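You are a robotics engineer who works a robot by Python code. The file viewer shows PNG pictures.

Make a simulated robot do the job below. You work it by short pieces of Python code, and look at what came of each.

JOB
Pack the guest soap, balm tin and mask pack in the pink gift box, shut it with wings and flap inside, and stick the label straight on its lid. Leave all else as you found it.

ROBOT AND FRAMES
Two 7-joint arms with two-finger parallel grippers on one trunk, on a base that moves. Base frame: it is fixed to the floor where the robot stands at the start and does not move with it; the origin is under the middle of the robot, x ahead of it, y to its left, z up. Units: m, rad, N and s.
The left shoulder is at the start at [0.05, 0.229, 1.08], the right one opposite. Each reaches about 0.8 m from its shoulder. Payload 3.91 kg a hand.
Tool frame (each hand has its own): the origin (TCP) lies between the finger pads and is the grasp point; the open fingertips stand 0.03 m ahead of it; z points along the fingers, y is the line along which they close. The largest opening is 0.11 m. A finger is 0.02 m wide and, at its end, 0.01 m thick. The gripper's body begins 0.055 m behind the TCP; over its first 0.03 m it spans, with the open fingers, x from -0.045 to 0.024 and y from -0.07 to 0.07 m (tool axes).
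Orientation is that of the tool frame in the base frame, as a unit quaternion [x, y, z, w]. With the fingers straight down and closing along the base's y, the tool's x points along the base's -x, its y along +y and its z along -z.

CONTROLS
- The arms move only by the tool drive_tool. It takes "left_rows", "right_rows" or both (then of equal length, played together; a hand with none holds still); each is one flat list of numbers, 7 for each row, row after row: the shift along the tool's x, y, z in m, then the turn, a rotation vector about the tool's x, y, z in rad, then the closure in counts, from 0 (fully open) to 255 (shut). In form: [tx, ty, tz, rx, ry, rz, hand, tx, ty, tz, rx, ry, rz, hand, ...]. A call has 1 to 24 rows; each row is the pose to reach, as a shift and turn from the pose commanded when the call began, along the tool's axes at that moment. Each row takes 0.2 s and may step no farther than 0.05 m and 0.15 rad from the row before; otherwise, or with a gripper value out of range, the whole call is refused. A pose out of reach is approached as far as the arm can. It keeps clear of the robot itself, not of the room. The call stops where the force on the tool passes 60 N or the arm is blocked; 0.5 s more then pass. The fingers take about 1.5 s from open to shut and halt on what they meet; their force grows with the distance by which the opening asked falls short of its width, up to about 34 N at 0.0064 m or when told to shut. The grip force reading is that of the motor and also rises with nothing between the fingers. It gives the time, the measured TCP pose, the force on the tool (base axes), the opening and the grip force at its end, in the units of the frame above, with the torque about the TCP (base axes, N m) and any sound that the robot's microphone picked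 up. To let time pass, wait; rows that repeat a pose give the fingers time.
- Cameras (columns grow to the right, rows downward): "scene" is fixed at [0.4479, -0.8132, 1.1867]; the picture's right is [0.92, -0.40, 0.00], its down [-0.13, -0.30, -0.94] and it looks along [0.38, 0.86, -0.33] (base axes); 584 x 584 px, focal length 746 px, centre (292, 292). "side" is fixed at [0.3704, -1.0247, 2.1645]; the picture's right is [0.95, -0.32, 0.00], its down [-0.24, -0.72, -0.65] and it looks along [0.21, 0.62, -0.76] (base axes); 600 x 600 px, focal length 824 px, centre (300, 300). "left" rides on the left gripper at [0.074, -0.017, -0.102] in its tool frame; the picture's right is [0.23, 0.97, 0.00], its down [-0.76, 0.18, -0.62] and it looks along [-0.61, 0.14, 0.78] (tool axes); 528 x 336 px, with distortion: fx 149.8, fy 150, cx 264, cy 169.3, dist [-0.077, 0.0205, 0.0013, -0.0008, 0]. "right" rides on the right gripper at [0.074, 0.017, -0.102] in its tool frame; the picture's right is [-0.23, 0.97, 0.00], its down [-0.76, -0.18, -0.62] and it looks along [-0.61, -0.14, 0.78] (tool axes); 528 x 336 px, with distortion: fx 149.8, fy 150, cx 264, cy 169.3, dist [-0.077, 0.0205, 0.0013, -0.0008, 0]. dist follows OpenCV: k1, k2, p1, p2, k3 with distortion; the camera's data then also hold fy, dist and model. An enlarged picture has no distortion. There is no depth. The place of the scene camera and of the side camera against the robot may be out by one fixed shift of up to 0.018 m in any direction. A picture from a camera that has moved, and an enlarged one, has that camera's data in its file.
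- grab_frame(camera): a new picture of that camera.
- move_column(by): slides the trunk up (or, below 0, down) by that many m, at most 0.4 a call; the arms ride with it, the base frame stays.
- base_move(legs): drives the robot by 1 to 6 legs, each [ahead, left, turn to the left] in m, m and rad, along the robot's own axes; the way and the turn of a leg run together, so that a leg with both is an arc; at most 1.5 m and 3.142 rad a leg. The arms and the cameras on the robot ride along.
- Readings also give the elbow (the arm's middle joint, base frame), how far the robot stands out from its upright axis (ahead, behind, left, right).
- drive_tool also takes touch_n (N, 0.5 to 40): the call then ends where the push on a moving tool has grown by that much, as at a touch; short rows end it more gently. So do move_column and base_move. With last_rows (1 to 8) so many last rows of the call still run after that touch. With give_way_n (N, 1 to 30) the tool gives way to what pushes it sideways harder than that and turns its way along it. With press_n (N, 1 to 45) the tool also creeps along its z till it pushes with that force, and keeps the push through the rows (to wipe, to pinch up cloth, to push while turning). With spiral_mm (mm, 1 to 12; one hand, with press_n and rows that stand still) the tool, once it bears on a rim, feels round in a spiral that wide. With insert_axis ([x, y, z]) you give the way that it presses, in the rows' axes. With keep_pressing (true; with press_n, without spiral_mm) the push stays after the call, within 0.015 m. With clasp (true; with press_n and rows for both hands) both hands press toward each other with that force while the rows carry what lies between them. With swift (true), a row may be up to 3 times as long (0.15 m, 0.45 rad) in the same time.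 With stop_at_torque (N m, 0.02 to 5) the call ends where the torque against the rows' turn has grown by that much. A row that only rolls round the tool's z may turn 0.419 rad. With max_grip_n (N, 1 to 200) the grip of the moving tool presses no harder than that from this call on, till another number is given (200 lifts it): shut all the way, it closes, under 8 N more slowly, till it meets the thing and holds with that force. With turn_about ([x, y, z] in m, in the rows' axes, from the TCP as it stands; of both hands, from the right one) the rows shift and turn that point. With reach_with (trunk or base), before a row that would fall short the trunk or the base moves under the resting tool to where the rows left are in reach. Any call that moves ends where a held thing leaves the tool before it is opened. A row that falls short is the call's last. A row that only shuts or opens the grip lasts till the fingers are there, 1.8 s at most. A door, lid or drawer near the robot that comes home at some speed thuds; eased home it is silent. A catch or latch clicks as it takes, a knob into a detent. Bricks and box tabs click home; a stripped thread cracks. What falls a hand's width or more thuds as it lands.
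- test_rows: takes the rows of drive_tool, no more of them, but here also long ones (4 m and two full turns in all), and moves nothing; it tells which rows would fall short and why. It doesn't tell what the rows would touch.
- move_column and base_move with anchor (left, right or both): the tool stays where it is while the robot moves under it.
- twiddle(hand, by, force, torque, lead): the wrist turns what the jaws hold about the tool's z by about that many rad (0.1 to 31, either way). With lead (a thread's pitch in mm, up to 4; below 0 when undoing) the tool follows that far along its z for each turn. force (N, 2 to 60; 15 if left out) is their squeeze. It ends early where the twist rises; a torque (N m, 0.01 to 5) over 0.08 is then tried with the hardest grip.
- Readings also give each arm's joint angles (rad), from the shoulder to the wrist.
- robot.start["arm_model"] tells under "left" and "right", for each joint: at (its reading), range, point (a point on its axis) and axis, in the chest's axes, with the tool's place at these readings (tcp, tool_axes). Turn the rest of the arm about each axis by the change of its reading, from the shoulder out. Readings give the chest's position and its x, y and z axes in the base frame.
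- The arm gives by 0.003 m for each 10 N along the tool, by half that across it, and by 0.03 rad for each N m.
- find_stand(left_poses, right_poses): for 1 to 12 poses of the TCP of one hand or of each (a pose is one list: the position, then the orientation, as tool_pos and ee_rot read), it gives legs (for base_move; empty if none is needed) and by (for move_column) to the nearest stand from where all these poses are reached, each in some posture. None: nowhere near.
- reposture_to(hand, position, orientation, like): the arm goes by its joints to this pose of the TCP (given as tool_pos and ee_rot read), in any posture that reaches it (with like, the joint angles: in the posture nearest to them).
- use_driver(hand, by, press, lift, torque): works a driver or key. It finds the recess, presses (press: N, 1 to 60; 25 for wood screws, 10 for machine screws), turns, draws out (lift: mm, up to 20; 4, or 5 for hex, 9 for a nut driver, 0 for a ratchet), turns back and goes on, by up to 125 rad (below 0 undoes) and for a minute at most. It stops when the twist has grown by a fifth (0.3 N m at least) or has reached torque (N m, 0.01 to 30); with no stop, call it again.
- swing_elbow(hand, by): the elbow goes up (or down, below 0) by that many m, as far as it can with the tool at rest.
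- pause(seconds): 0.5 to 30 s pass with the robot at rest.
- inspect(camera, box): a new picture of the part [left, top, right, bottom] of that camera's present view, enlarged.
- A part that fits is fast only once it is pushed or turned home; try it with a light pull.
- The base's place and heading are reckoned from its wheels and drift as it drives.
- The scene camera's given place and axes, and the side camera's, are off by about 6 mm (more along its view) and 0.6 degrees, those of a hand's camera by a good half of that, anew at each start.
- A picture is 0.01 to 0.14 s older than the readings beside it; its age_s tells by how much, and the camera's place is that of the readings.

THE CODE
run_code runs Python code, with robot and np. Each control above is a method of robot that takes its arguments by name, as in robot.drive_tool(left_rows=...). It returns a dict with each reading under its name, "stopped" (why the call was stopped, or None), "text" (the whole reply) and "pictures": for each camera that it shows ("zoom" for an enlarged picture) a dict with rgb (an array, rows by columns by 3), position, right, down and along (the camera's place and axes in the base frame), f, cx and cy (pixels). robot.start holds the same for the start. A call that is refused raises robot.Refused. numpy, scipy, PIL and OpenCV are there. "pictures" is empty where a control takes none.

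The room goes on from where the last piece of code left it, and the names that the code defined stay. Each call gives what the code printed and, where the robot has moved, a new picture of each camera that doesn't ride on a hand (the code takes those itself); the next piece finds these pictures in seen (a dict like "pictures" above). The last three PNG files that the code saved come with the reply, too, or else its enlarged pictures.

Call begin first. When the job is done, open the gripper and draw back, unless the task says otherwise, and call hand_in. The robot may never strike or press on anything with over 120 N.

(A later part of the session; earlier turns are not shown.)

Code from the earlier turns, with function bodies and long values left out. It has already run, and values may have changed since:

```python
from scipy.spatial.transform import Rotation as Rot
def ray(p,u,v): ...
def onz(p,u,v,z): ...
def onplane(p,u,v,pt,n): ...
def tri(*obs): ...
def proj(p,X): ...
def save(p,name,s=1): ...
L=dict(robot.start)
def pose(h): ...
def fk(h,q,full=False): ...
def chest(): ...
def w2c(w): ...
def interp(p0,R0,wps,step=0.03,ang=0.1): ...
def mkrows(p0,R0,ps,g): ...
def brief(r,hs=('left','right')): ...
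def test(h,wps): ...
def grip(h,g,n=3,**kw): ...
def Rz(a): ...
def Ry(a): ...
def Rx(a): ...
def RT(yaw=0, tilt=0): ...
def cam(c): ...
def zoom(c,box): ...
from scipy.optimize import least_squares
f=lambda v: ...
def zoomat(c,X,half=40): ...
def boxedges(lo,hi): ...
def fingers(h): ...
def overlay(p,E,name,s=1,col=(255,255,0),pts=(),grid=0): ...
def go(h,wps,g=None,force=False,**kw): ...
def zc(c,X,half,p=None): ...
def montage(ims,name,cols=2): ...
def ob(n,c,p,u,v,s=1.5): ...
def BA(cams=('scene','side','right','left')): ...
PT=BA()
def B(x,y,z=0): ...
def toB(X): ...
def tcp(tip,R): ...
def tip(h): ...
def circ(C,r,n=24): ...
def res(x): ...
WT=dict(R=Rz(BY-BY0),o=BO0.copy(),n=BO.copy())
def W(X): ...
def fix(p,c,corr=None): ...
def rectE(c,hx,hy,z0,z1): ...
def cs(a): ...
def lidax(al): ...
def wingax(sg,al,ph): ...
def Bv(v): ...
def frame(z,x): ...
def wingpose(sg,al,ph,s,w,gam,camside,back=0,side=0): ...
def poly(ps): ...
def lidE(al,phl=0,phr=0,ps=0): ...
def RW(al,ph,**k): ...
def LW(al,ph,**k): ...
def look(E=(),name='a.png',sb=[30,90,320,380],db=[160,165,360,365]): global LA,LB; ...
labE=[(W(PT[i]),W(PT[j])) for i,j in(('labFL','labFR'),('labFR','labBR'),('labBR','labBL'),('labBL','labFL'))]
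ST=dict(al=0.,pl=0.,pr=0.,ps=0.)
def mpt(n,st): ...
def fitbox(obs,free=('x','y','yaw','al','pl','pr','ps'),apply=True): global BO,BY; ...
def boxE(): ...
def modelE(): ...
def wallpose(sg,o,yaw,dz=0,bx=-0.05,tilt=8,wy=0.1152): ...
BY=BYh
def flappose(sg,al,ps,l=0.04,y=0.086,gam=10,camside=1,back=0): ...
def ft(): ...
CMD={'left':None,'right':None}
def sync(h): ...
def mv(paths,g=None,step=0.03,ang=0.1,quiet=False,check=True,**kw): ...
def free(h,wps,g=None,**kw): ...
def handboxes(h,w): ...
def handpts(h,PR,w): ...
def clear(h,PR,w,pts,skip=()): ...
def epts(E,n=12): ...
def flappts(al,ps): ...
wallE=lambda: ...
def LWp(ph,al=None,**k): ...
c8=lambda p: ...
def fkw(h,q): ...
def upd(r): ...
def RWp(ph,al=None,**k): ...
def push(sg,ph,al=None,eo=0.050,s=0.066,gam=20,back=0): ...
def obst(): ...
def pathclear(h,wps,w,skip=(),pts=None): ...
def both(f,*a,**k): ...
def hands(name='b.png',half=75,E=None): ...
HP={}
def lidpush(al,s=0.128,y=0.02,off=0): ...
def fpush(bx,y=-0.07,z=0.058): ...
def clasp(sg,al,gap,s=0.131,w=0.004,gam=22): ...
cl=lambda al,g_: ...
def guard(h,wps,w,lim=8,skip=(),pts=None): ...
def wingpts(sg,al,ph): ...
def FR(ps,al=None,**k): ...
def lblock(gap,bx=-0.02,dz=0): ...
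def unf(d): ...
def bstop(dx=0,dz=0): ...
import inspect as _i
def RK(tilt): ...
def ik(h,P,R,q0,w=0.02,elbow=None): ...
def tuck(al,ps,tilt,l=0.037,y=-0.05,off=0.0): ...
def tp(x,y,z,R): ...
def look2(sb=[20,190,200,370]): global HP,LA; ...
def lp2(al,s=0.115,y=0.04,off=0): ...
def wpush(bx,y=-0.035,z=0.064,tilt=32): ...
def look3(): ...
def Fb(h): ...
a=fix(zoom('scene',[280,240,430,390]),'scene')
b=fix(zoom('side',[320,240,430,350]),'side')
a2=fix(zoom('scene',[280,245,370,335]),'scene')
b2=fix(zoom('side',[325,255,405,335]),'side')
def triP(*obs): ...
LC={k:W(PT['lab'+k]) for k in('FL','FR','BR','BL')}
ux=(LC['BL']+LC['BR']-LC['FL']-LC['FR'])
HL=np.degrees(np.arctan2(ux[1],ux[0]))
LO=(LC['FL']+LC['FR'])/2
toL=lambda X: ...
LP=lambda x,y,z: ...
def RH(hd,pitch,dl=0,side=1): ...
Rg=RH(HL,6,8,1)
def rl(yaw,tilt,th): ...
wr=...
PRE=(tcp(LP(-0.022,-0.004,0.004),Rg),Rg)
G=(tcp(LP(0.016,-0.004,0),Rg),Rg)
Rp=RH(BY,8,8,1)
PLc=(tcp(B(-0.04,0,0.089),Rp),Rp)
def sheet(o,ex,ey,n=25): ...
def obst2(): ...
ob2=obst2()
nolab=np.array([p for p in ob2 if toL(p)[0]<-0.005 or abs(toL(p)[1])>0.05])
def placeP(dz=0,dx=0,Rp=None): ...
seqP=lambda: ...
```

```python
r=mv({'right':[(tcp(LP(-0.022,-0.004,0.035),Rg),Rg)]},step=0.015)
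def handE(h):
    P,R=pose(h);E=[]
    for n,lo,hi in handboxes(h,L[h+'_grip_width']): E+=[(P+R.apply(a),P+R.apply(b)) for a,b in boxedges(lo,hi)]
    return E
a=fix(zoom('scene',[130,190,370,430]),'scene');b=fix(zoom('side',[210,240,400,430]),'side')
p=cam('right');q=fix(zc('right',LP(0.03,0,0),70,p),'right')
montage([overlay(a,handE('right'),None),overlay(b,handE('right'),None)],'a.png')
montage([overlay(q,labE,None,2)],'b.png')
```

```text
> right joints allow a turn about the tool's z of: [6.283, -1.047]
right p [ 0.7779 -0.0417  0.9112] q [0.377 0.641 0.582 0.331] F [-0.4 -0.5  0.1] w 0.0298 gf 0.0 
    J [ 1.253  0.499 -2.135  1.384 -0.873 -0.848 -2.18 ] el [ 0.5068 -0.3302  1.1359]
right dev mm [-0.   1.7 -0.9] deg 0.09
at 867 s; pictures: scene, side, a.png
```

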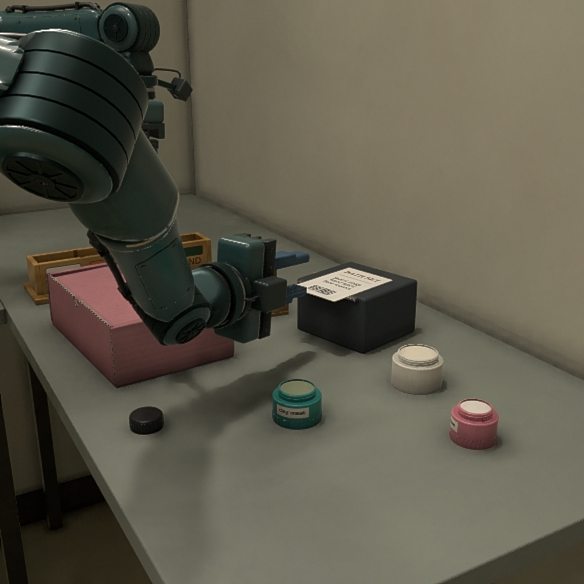

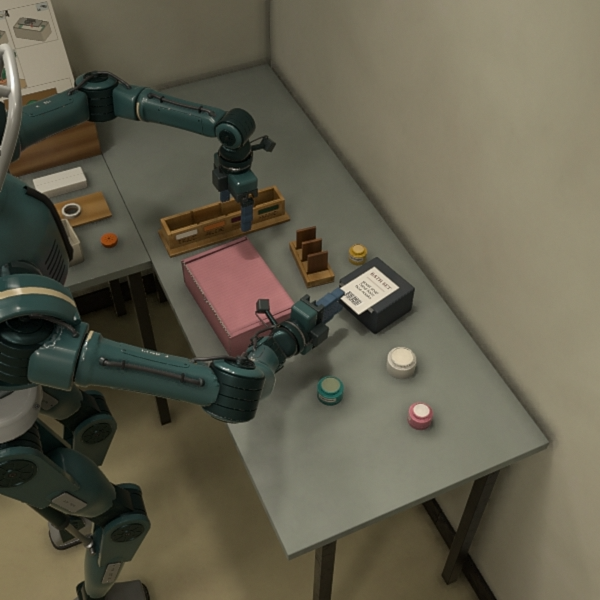

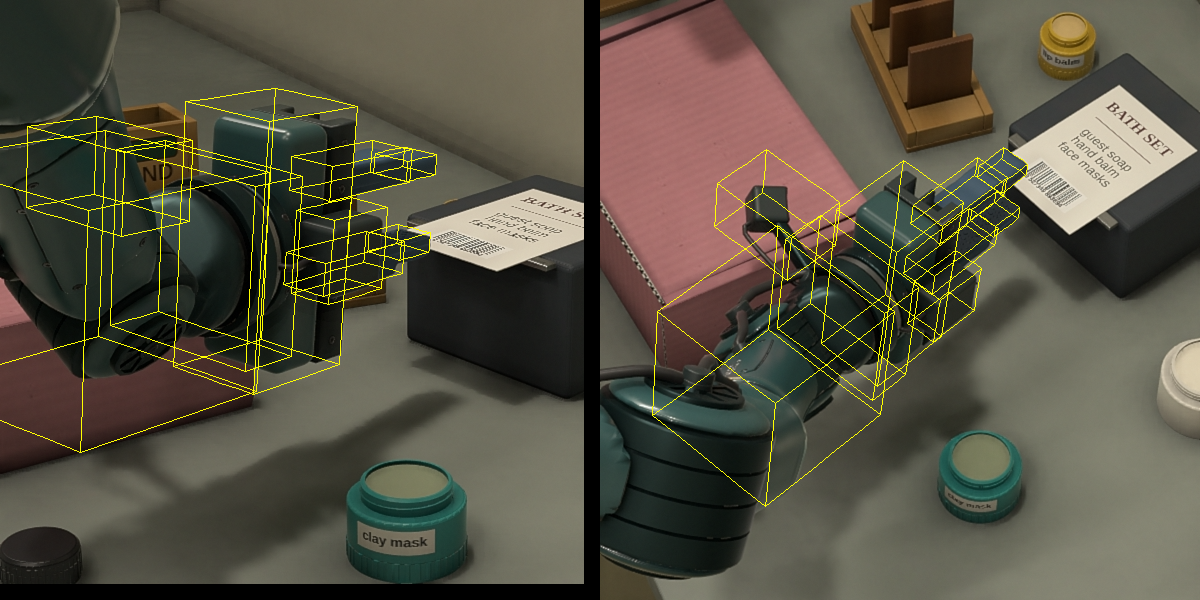

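```python
r=mv({'right':[(tcp(LP(-0.012,-0.004,0.012),Rg),Rg),(tcp(LP(-0.008,-0.004,0.001),Rg),Rg)]},step=0.008)
print(ft(),np.round(toL(tip('right')),4))
def lookL(E=(),half=45):
    global LA,LB
    T=tip('right')+pose('right')[1].apply([0,0,0.02])
    LA=fix(zc('scene',W0(T),55),'scene');LB=fix(zc('side',W0(T),50),'side')
    p=cam('right');q=fix(zc('right',T,half,p),'right');HP['right']=q
    montage([overlay(LA,E,None),overlay(LB,E,None)],'a.png');overlay(q,E,'b.png',2)
def W0(X): return WT['o']+WT['R'].inv().apply(np.array(X)-WT['n'])
lookL(labE+fingers('right'))
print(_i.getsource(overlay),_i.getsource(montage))
```

```text
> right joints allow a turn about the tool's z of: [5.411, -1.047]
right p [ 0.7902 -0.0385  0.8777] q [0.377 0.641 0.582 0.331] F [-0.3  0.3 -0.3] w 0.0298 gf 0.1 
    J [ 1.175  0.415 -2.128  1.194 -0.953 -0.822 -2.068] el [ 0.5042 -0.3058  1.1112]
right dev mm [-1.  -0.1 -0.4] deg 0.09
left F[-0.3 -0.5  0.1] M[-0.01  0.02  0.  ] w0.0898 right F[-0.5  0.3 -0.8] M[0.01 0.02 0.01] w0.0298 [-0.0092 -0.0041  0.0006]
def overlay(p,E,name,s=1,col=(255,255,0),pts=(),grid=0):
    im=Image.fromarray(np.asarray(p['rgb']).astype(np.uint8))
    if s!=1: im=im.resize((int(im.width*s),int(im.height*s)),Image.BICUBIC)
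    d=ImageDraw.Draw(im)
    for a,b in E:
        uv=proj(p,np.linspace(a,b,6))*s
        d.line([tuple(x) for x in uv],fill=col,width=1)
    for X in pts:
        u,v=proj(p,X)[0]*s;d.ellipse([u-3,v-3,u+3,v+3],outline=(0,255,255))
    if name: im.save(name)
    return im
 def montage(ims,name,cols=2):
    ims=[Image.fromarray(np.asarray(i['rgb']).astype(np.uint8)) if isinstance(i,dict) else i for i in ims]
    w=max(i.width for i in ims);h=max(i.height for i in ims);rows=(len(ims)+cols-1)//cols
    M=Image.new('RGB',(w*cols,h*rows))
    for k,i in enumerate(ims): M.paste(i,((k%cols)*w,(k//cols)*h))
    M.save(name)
at 870 s; pictures: scene, side, a.png, b.png
```

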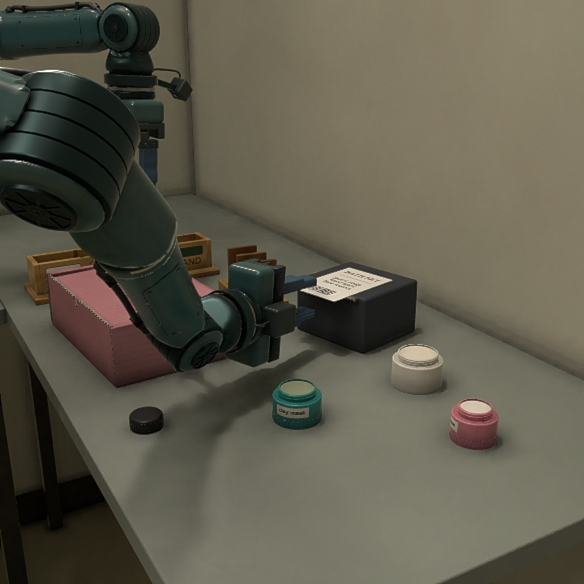

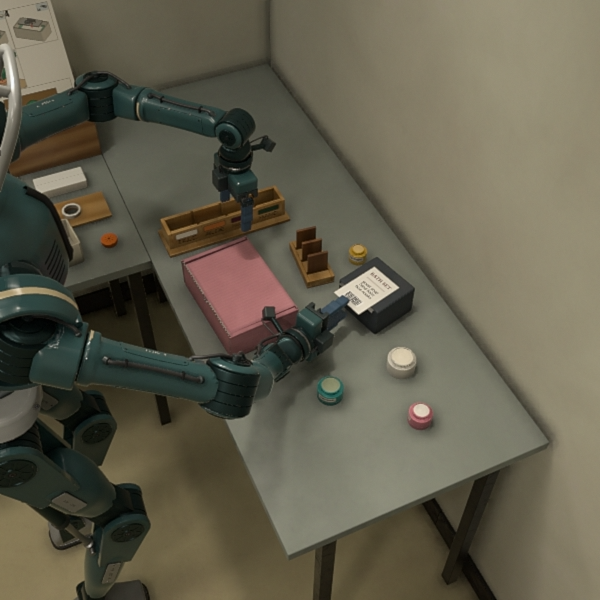

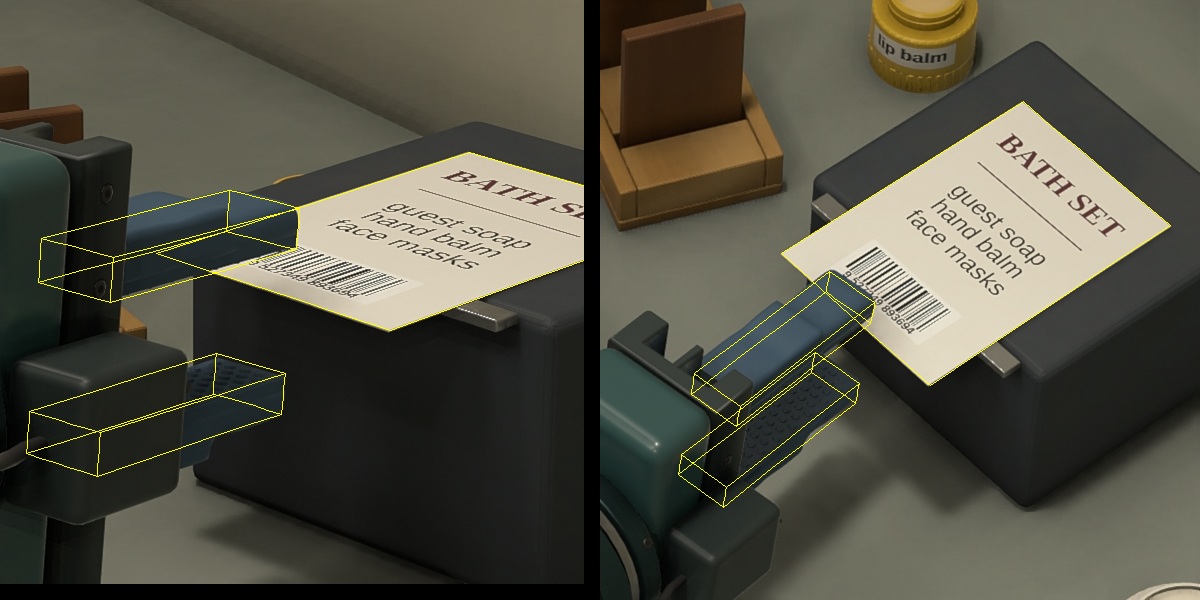

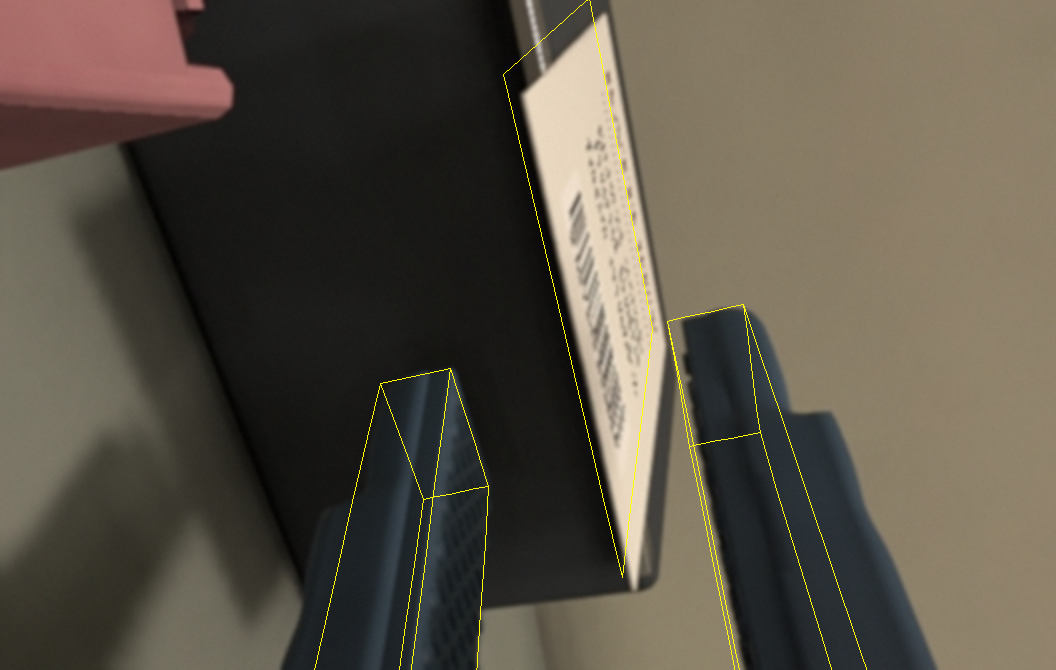

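```python
r=mv({'right':[(tcp(LP(0.0165,-0.004,0.0008),Rg),Rg)]},step=0.006)
print(ft(),np.round(toL(tip('right')),4))
r=grip('right',w2c(0.008),3,max_grip_n=20)
lookL(labE+fingers('right'))
```

```text
> right joints allow a turn about the tool's z of: [5.236, -1.222]
right p [ 0.8138 -0.0282  0.8767] q [0.377 0.641 0.582 0.331] F [-0.4 -0.4  0.3] w 0.0298 gf 0.1 
    J [ 1.164  0.349 -2.115  1.061 -0.981 -0.764 -1.998] el [ 0.5096 -0.2857  1.1047]
right dev mm [ 0.   0.8 -1.2] deg 0.09
left F[ 0.4  0.3 -0.3] M[-0.03  0.01 -0.01] w0.0898 right F[ 0.6 -1.2  0.4] M[0.01 0.02 0.  ] w0.0298 [ 0.0165 -0.0032 -0.0007]
  > right joints allow a turn about the tool's z of: [5.236, -1.222]
right p [ 0.8136 -0.0284  0.8766] q [0.377 0.641 0.582 0.331] F [ 1.2  0.1 -0.3] w 0.008 gf 0.1 
    J [ 1.164  0.349 -2.115  1.061 -0.981 -0.764 -2.   ] el [ 0.5096 -0.2857  1.1047]
at 874 s; pictures: scene, side, a.png, b.png
```

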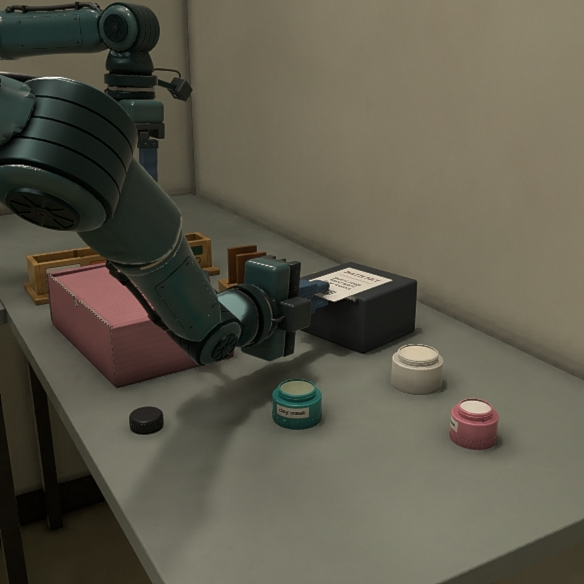

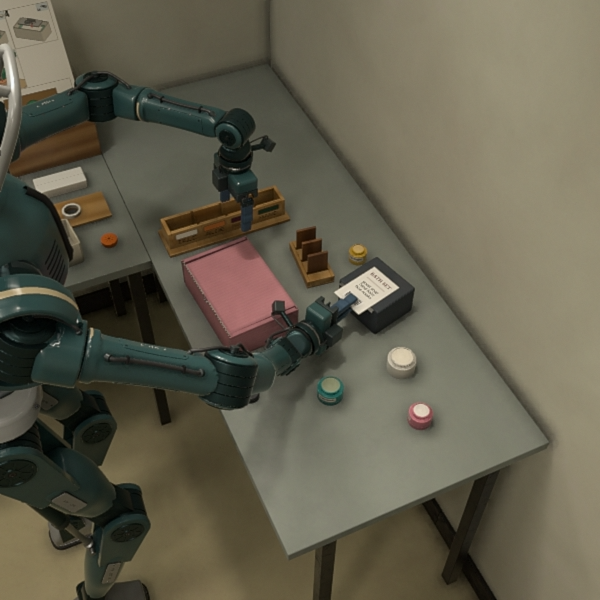

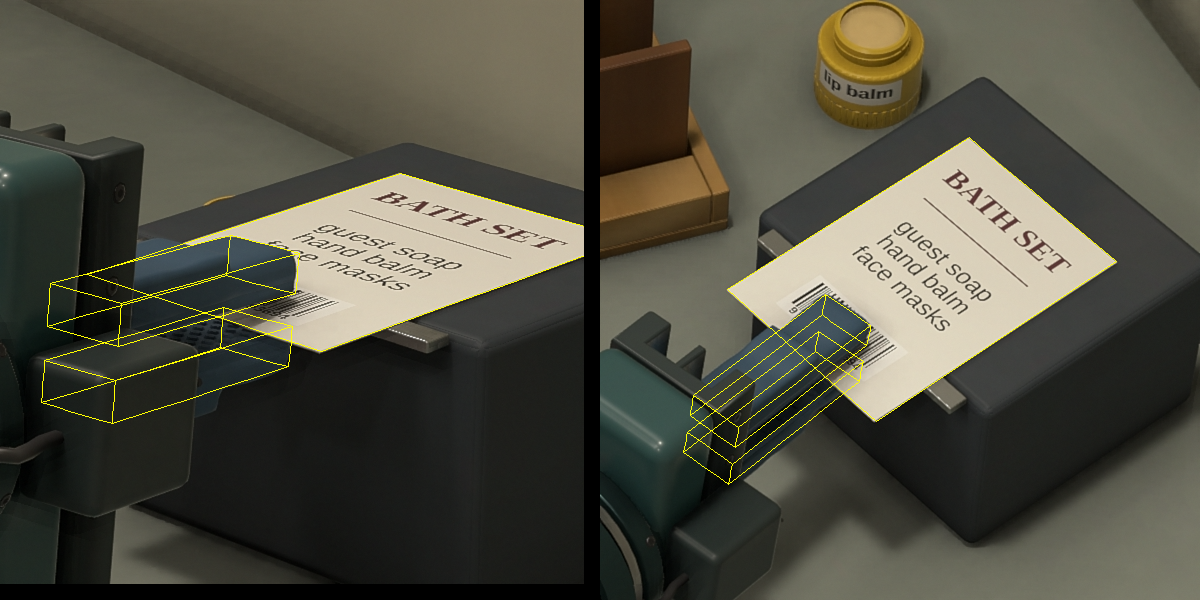

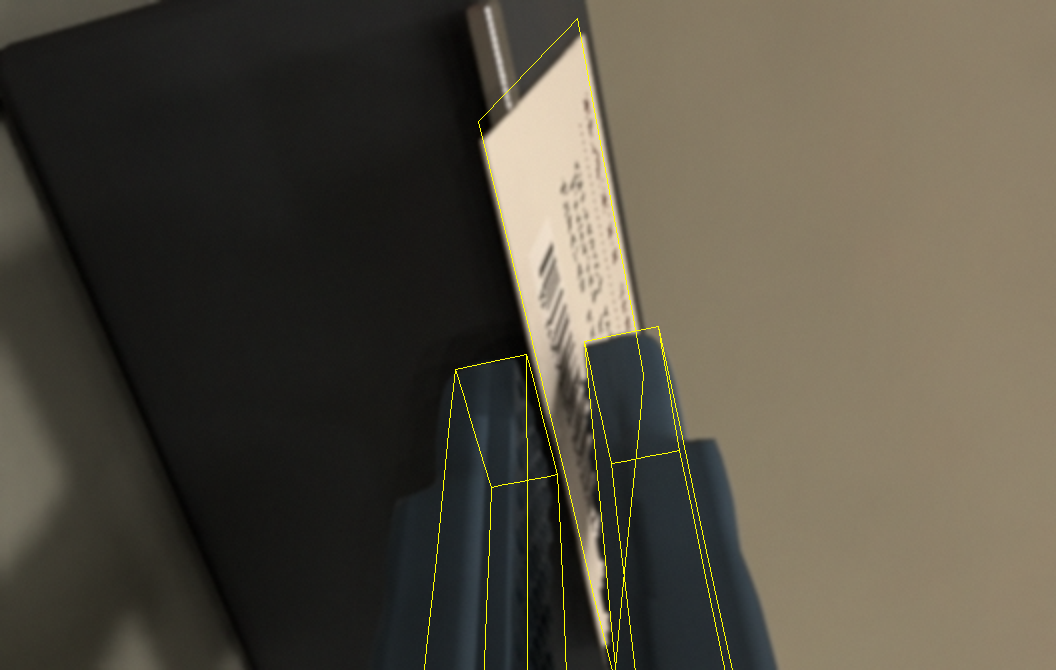

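```python
r=mv({'right':[(tcp(LP(0.0165,-0.004,0.0017),Rg),Rg)]},step=0.006,quiet=True)
r=grip('right',255,5,max_grip_n=25)
print(ft(),np.round(toL(tip('right')),4))
PG=pose('right')
lookL(labE)
```

```text
> right joints allow a turn about the tool's z of: [5.236, -1.222]
right p [ 0.8164 -0.0283  0.8818] q [0.374 0.633 0.588 0.337] F [1.  0.2 4.9] w 0.0 gf 32.4 
    J [ 1.162  0.349 -2.112  1.058 -0.997 -0.784 -1.993] el [ 0.5078 -0.2844  1.108 ]
left F[-0.4 -0.2 -0.6] M[ 0.03 -0.01 -0.02] w0.0898 right F[0.2 0.3 4.8] M[ 0.13 -0.54 -0.05] w0.0000 [ 0.0191 -0.0044  0.0054]
at 877 s; pictures: scene, side, a.png, b.png
```

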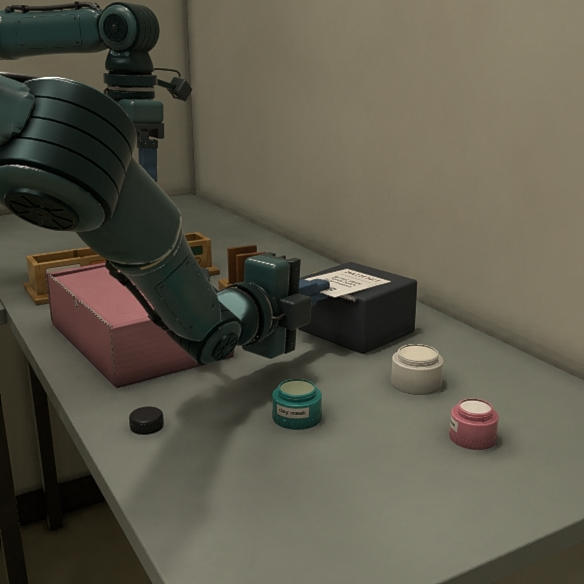

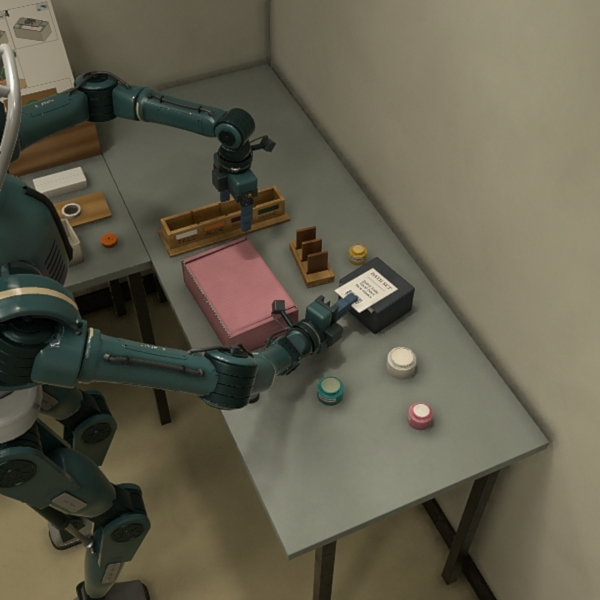

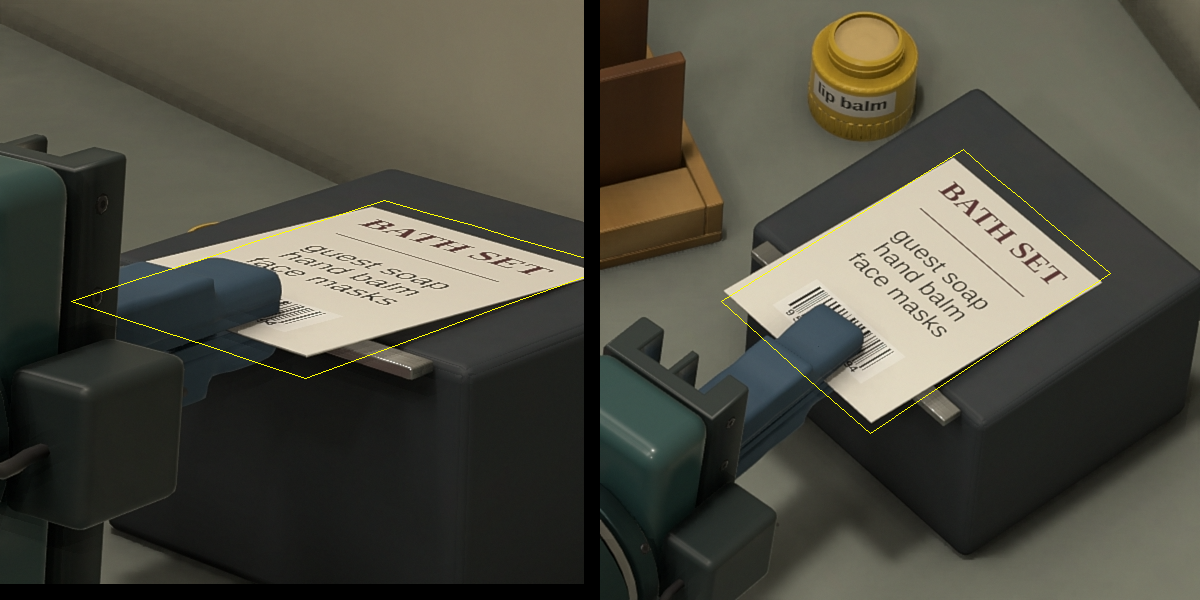

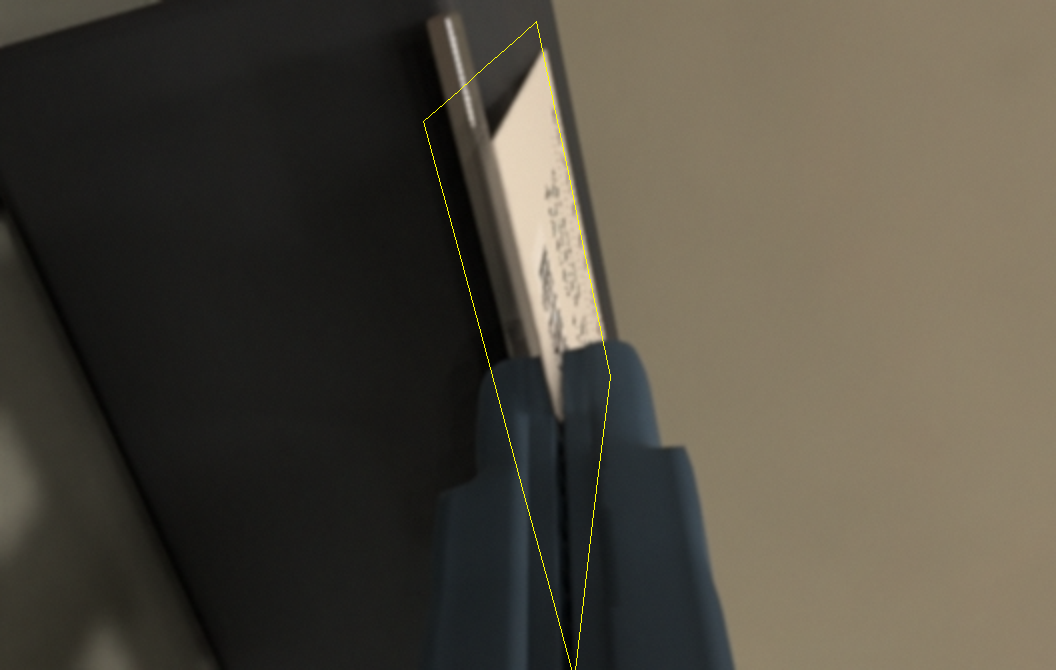

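```python
P,R=CMD['right']
r=mv({'right':[(P+[0,0,0.012],R)]},step=0.003,quiet=True)
print(ft())
r=mv({'right':[(P+[0,0,0.05],R)]},step=0.008)
print(ft())
lookL([])
```

```text
left F[-0.5  1.5  0. ] M[0.01 0.03 0.01] w0.0898 right F[ 0.2 -0.4 -0.2] M[-0.   -0.02  0.  ] w0.0000
  > right joints allow a turn about the tool's z of: [6.283, -1.047]
right p [ 0.8164 -0.0288  0.9291] q [0.378 0.64  0.582 0.33 ] F [0.2 0.4 0.4] w 0.0 gf 32.1 
    J [ 1.295  0.433 -2.121  1.267 -0.841 -0.757 -2.14 ] el [ 0.5155 -0.3069  1.1433]
right dev mm [ 2.5 -0.2  0.3] deg 0.22
left F[-0.2 -0.1  0.6] M[-0.02 -0.03 -0.01] w0.0898 right F[ 0.6  0.4 -1.3] M[ 0.01 -0.01 -0.02] w0.0000
at 882 s; pictures: scene, side, a.png, b.png
```

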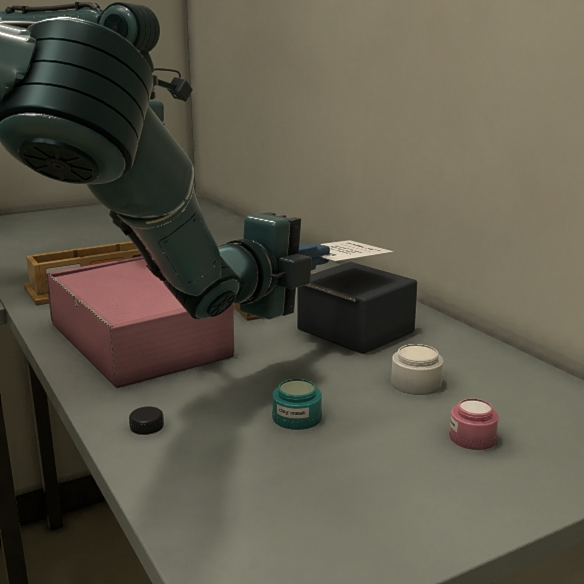

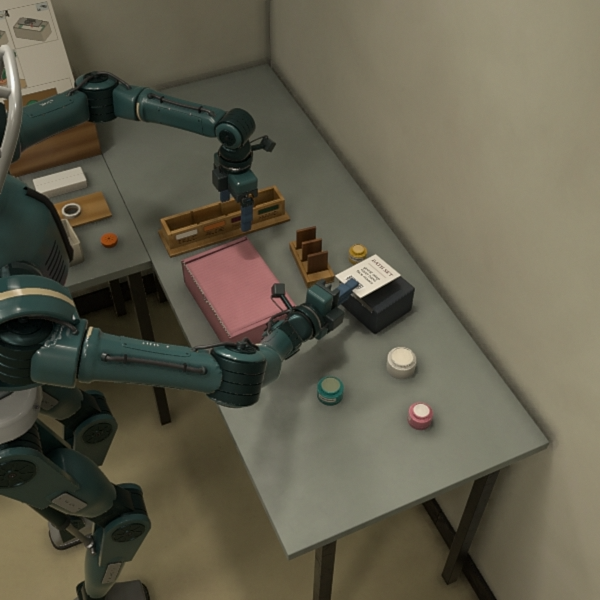

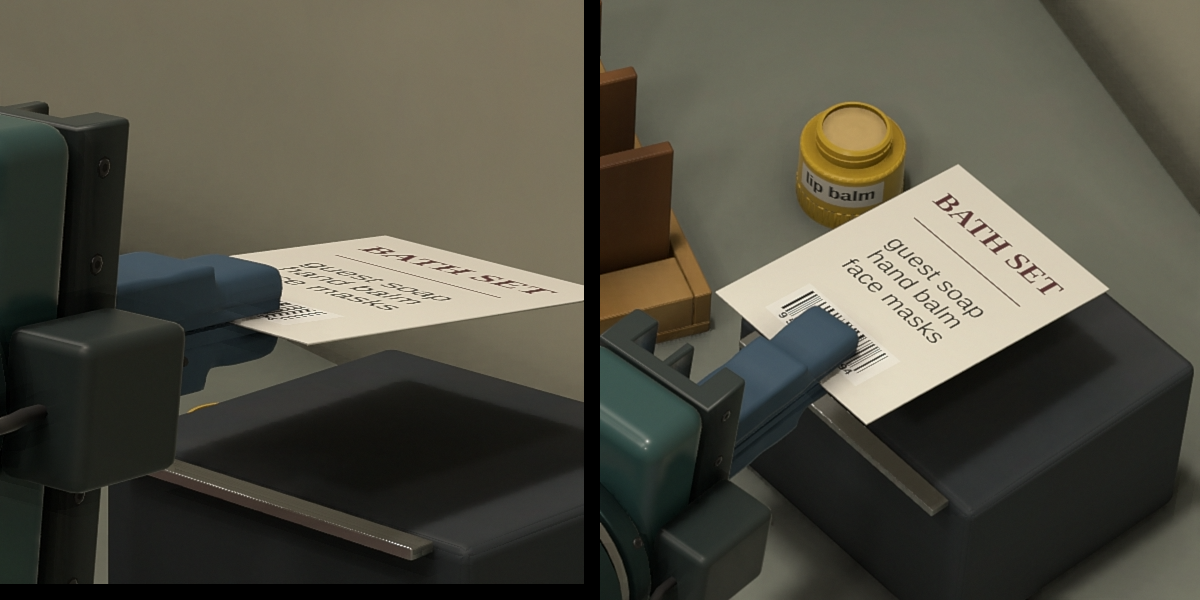

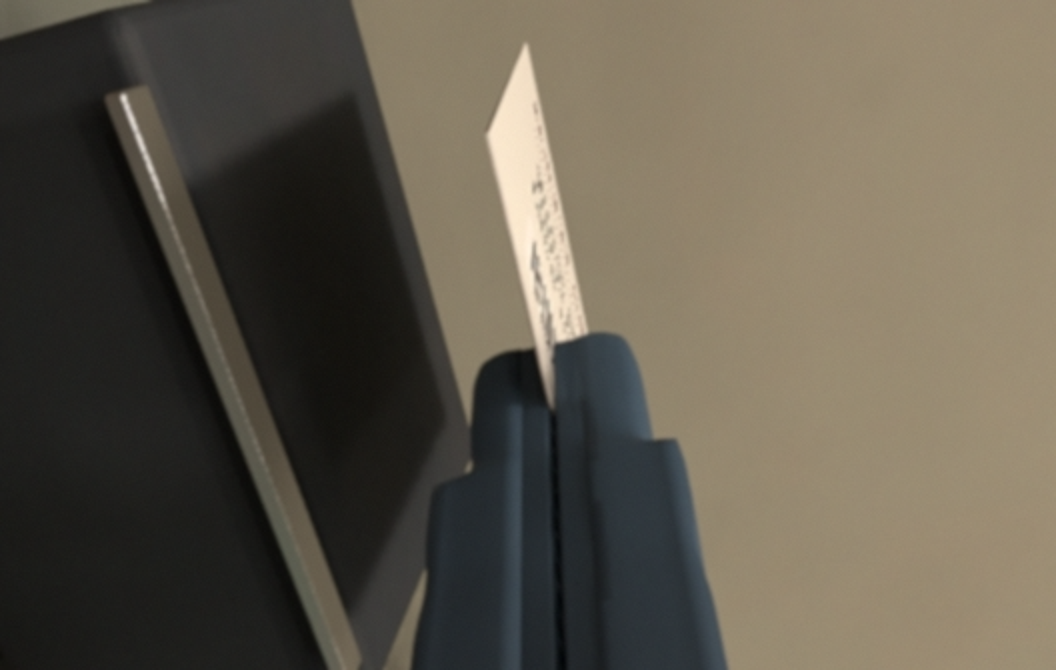

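```python
LW_,LH_=0.0763,0.114
LK=dict(FL=[-LH_/2,LW_/2,0],FR=[-LH_/2,-LW_/2,0],BR=[LH_/2,-LW_/2,0],BL=[LH_/2,LW_/2,0])
def fitlab(obs,P0,R0):
    def res(v):
        R=R0*Rot.from_rotvec(v[3:]);return np.concatenate([proj(p,P0+v[:3]+R.apply(LK[k]))[0]-uv for p,d in obs for k,uv in d.items()])
    s=least_squares(res,np.zeros(6));print('res',np.round(s.fun,1));return P0+s.x[:3],R0*Rot.from_rotvec(s.x[3:])
Pl0,Rl0=fitlab([(LB,dict(FL=(116,293),FR=(267,424),BR=(509,290),BL=(358,165))),(LA,dict(FR=(305,345),BL=(386,236)))],LP(0.057,0,0.045),Rz(HL)*Ry(6))
print(toL(Pl0),Rl0.as_euler('ZYX',degrees=True))
P,R=pose('right');LIN=(R.inv().apply(Pl0-P),R.inv()*Rl0);print(LIN[0],LIN[1].as_matrix().round(3))
print('tip in label',Rl0.inv().apply(tip('right')-Pl0))
def labNow():
    P,R=pose('right');return P+R.apply(LIN[0]),R*LIN[1]
def labEd(P,R):
    c=[P+R.apply(LK[k]) for k in('FL','FR','BR','BL')];return [(c[i],c[(i+1)%4]) for i in range(4)]
def handFor(Pl,Rl):
    R=Rl*LIN[1].inv();return Pl-R.apply(LIN[0]),R
look([],sb=[35,215,245,425],db=[165,220,315,370])
```

```text
res [-1.5 -0.6 -1.6  0.5  0.5 -0.3  0.1 -0.1  1.5 -0.1  0.1  0.3]
[0.0564 0.     0.0452] [21.4306  5.9676 -0.4499]
[-0.0005 -0.0024  0.0682] [[-0.146  0.989  0.01 ]
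 [ 0.002 -0.01   1.   ]
 [ 0.989  0.146 -0.001]]
tip in label [-0.0379 -0.0051  0.0024]
at 882 s; pictures: a.png
```

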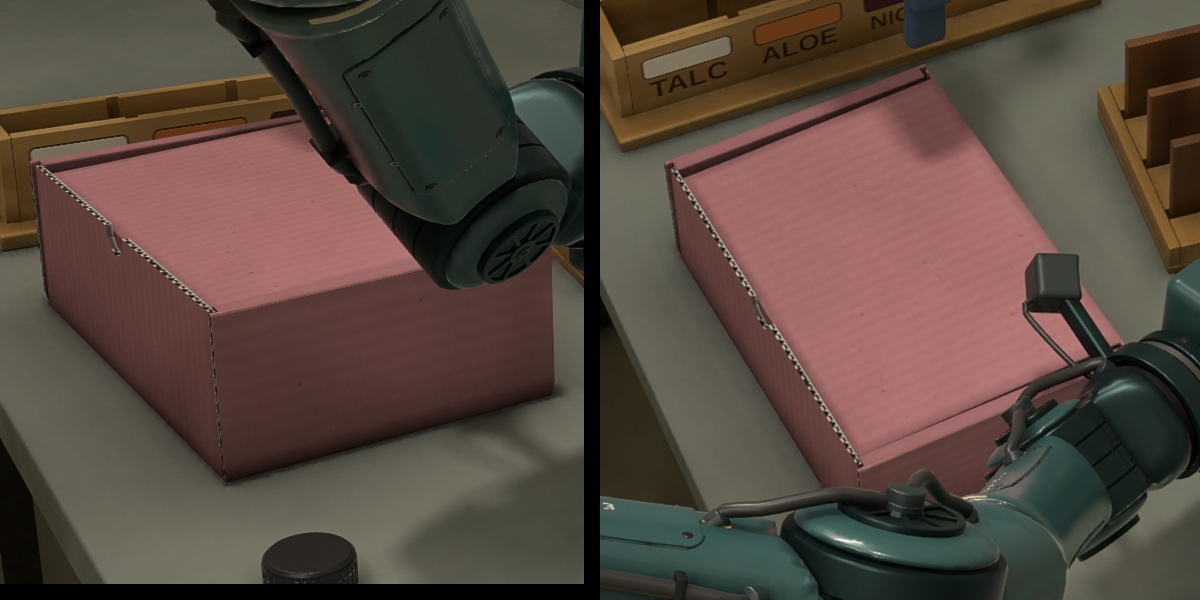

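```python
fitbox([(LA,dict(NFt=(210,315),NFb=(223,481),NBb=(554,394),FFt=(31,162))),(LB,dict(NFt=(259,467),FFt=(66,164),FBt=(325,65)))],free=('x','y','yaw'))
LIN=(np.array([LIN[0][0],0,LIN[0][2]]),LIN[1]*Rot.from_rotvec([0.01,0,0]))
print(LIN[1].as_matrix().round(3))
ZL=0.0755
def labAt(h=0,th=9.5,dx=0,dy=0,dyaw=0):
    R=Rz(BY+dyaw)*Ry(th);far=B(0.002+LH_/2+dx,dy,ZL+h);return far-R.apply([LH_/2,0,0]),R
P,R=CMD['right']
hi=handFor(*labAt(0.058))
wr=[(P+[0,0,0.022],R),((P+hi[0])/2+[0,-0.01,0.012],Rz((BY-HL)/2)*R),hi,handFor(*labAt(0.025))]
ob2=obst2();lab_free=np.array([p for p in ob2])
print(test('right',wr+[handFor(*labAt(0)),(handFor(*labAt(0))[0]+Bv([-0.05,-0.01,0.005]),hi[1])]),pathclear('right',wr,0.0,pts=ob2))
lp=handpts('left',pose('left'),0.09);print(pathclear('right',wr,0.0,pts=lp))
```

```text
{'x': 623.6, 'y': 100.2, 'yaw': 11.1, 'al': 90.0, 'pl': 90.0, 'pr': 90.0, 'ps': 90.0} rms 1.15 max 2.4
[[-0.146  0.989  0.   ]
 [ 0.002  0.     1.   ]
 [ 0.989  0.146 -0.002]]
every row is in reach (('body', 24), 6, 24)
(('tip', 79), 17, 24)
at 882 s; pictures: scene, side
```

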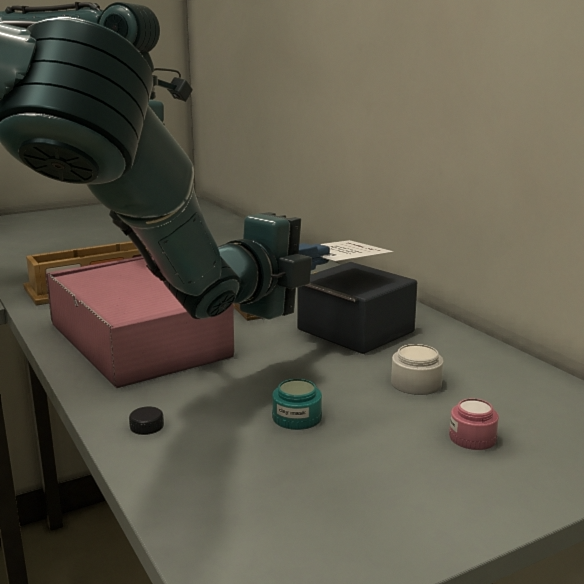

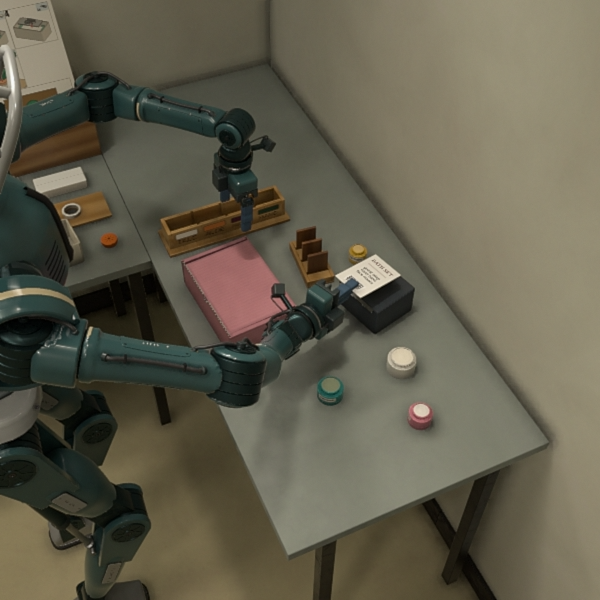

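```python
r=mv({'right':wr},step=0.015,ang=0.05)
print(ft(),L['left_elbow'])
look(boxE()+labEd(*labNow()),sb=[35,215,245,425],db=[165,220,315,370])
p=cam('left');q=fix(zc('left',B(0,0,0.08),110,p),'left');HP['left']=q
overlay(q,boxE()+labEd(*labNow()),'b.png',2)
```

```text
> right joints allow a turn about the tool's z of: [4.887, -0.873]
right p [0.5627 0.0797 0.92  ] q [0.447 0.618 0.532 0.367] F [ 0.4 -0.4 -1. ] w 0.0 gf 31.9 
    J [ 1.065  0.18  -2.103  1.845 -0.496 -1.635 -2.723] el [ 0.5002 -0.2363  1.0726]
right dev mm [ 0.2  1.1 -0.2] deg 0.18
left F[-0.6 -0.5 -0.1] M[ 0.02 -0.    0.02] w0.0898 right F[-0.5 -0.3 -1. ] M[-0.01  0.    0.02] w0.0000 [0.4378, 0.4046, 1.1754]
at 888 s; pictures: scene, side, a.png, b.png
```

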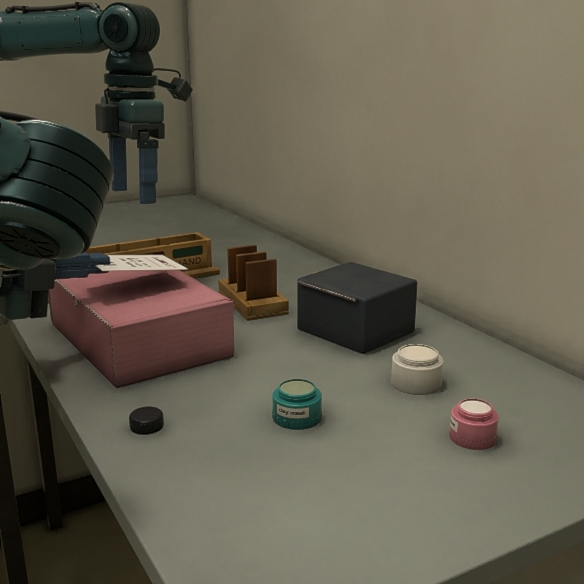

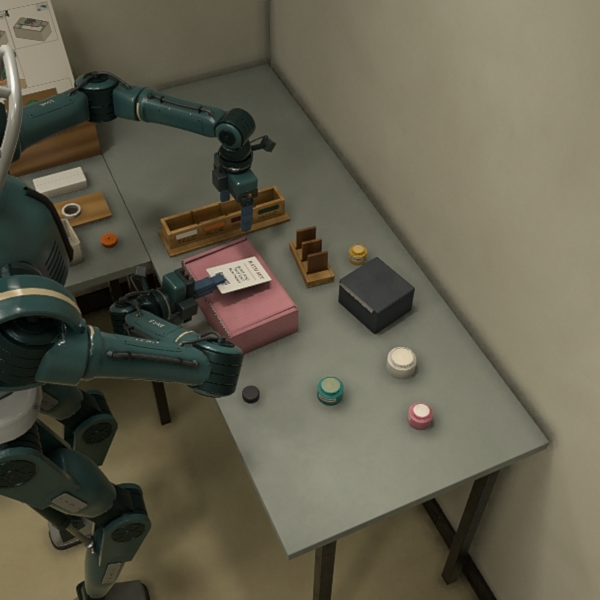

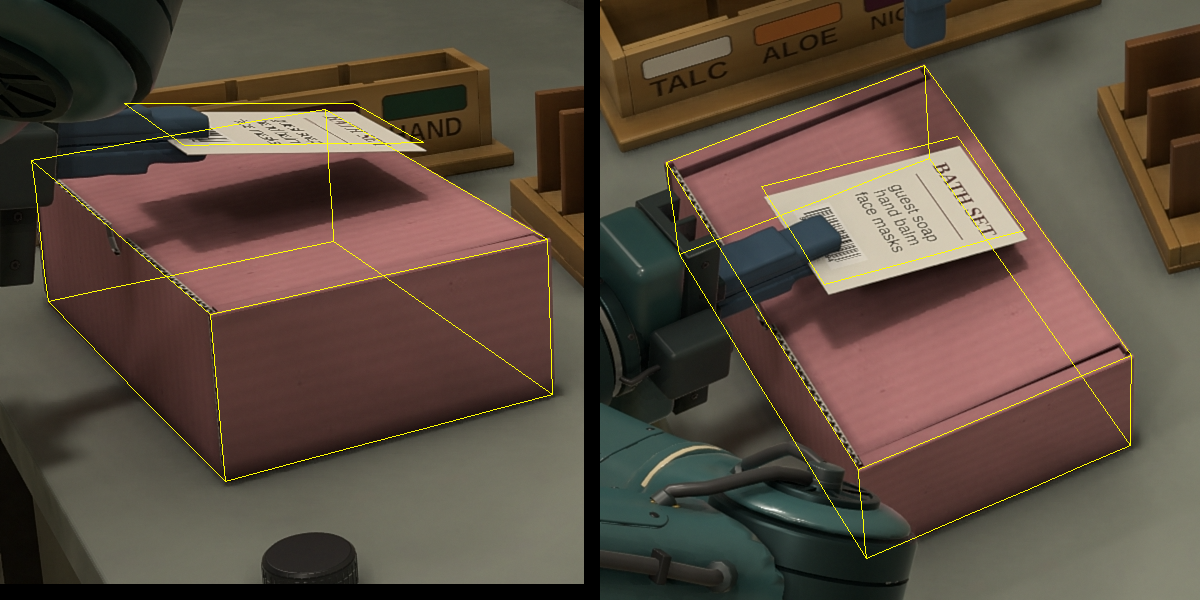

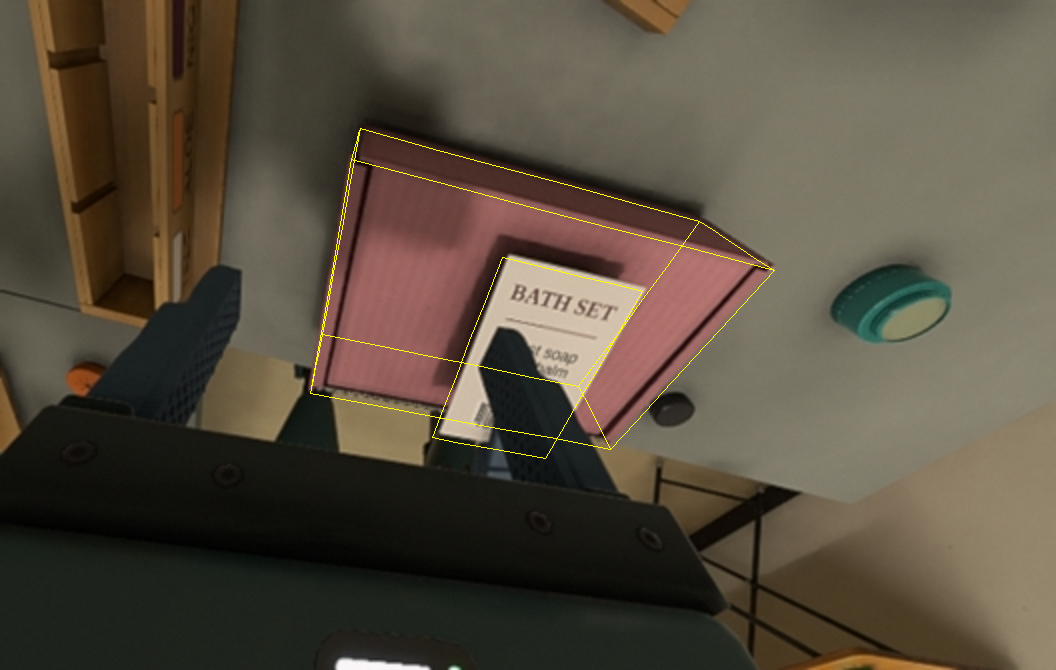

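```python
Pl0,Rl0=fitlab([(LB,dict(FL=(165,197),FR=(229,294),BR=(427,239),BL=(359,146))),(LA,dict(FR=(188,154),BR=(426,151),BL=(355,111)))],*labNow())
print(toB(Pl0),(Rz(BY).inv()*Rl0).as_euler('ZYX',degrees=True), toB(labNow()[0]),(Rz(BY).inv()*labNow()[1]).as_euler('ZYX',degrees=True))
P,R=pose('right');LIN=(R.inv().apply(Pl0-P),R.inv()*Rl0);print(LIN[0],LIN[1].as_matrix().round(3))
RS=RT(BY-180,0)
r=mv({'right':[handFor(*labAt(0.010))]},step=0.005,quiet=True)
r=free('left',[tp(0.03,0.03,0.17,RS),tp(0.02,0.0,0.14,RS)],g=w2c(0.105),step=0.015)
look(boxE()+labEd(*labNow()),sb=[35,215,245,425],db=[165,220,315,370])
p=cam('left');q=fix(zc('left',B(0.02,0,0.08),100,p),'left');HP['left']=q
overlay(q,[],'b.png',2)
```

```text
res [-1.1 -0.4 -0.   0.4  0.3  0.2  0.2 -0.3  0.1 -0.1  0.6 -0.2 -0.1  0.4]
[ 0.0023 -0.0036  0.1073] [ 0.522   9.6849 -0.1934] [0.0032 0.0009 0.1099] [-0.0537  9.4489 -0.1775]
[-0.0049 -0.0027  0.0672] [[-0.136  0.991  0.002]
 [-0.002 -0.002  1.   ]
 [ 0.991  0.136  0.002]]
  > left joints allow a turn about the tool's z of: [1.047, -5.236]
left p [0.6423 0.1042 0.9668] q [ 0.995  0.098 -0.002 -0.001] F [-0.3 -0.7  0.7] w 0.1046 gf 0.2 
    J [ 1.316  0.33  -1.445  1.443  1.33  -1.581 -1.957] el [0.4587 0.343  1.1617]
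left dev mm [-0.8  0.3 -2.2] deg 0.3
at 891 s; pictures: scene, side, a.png, b.png
```

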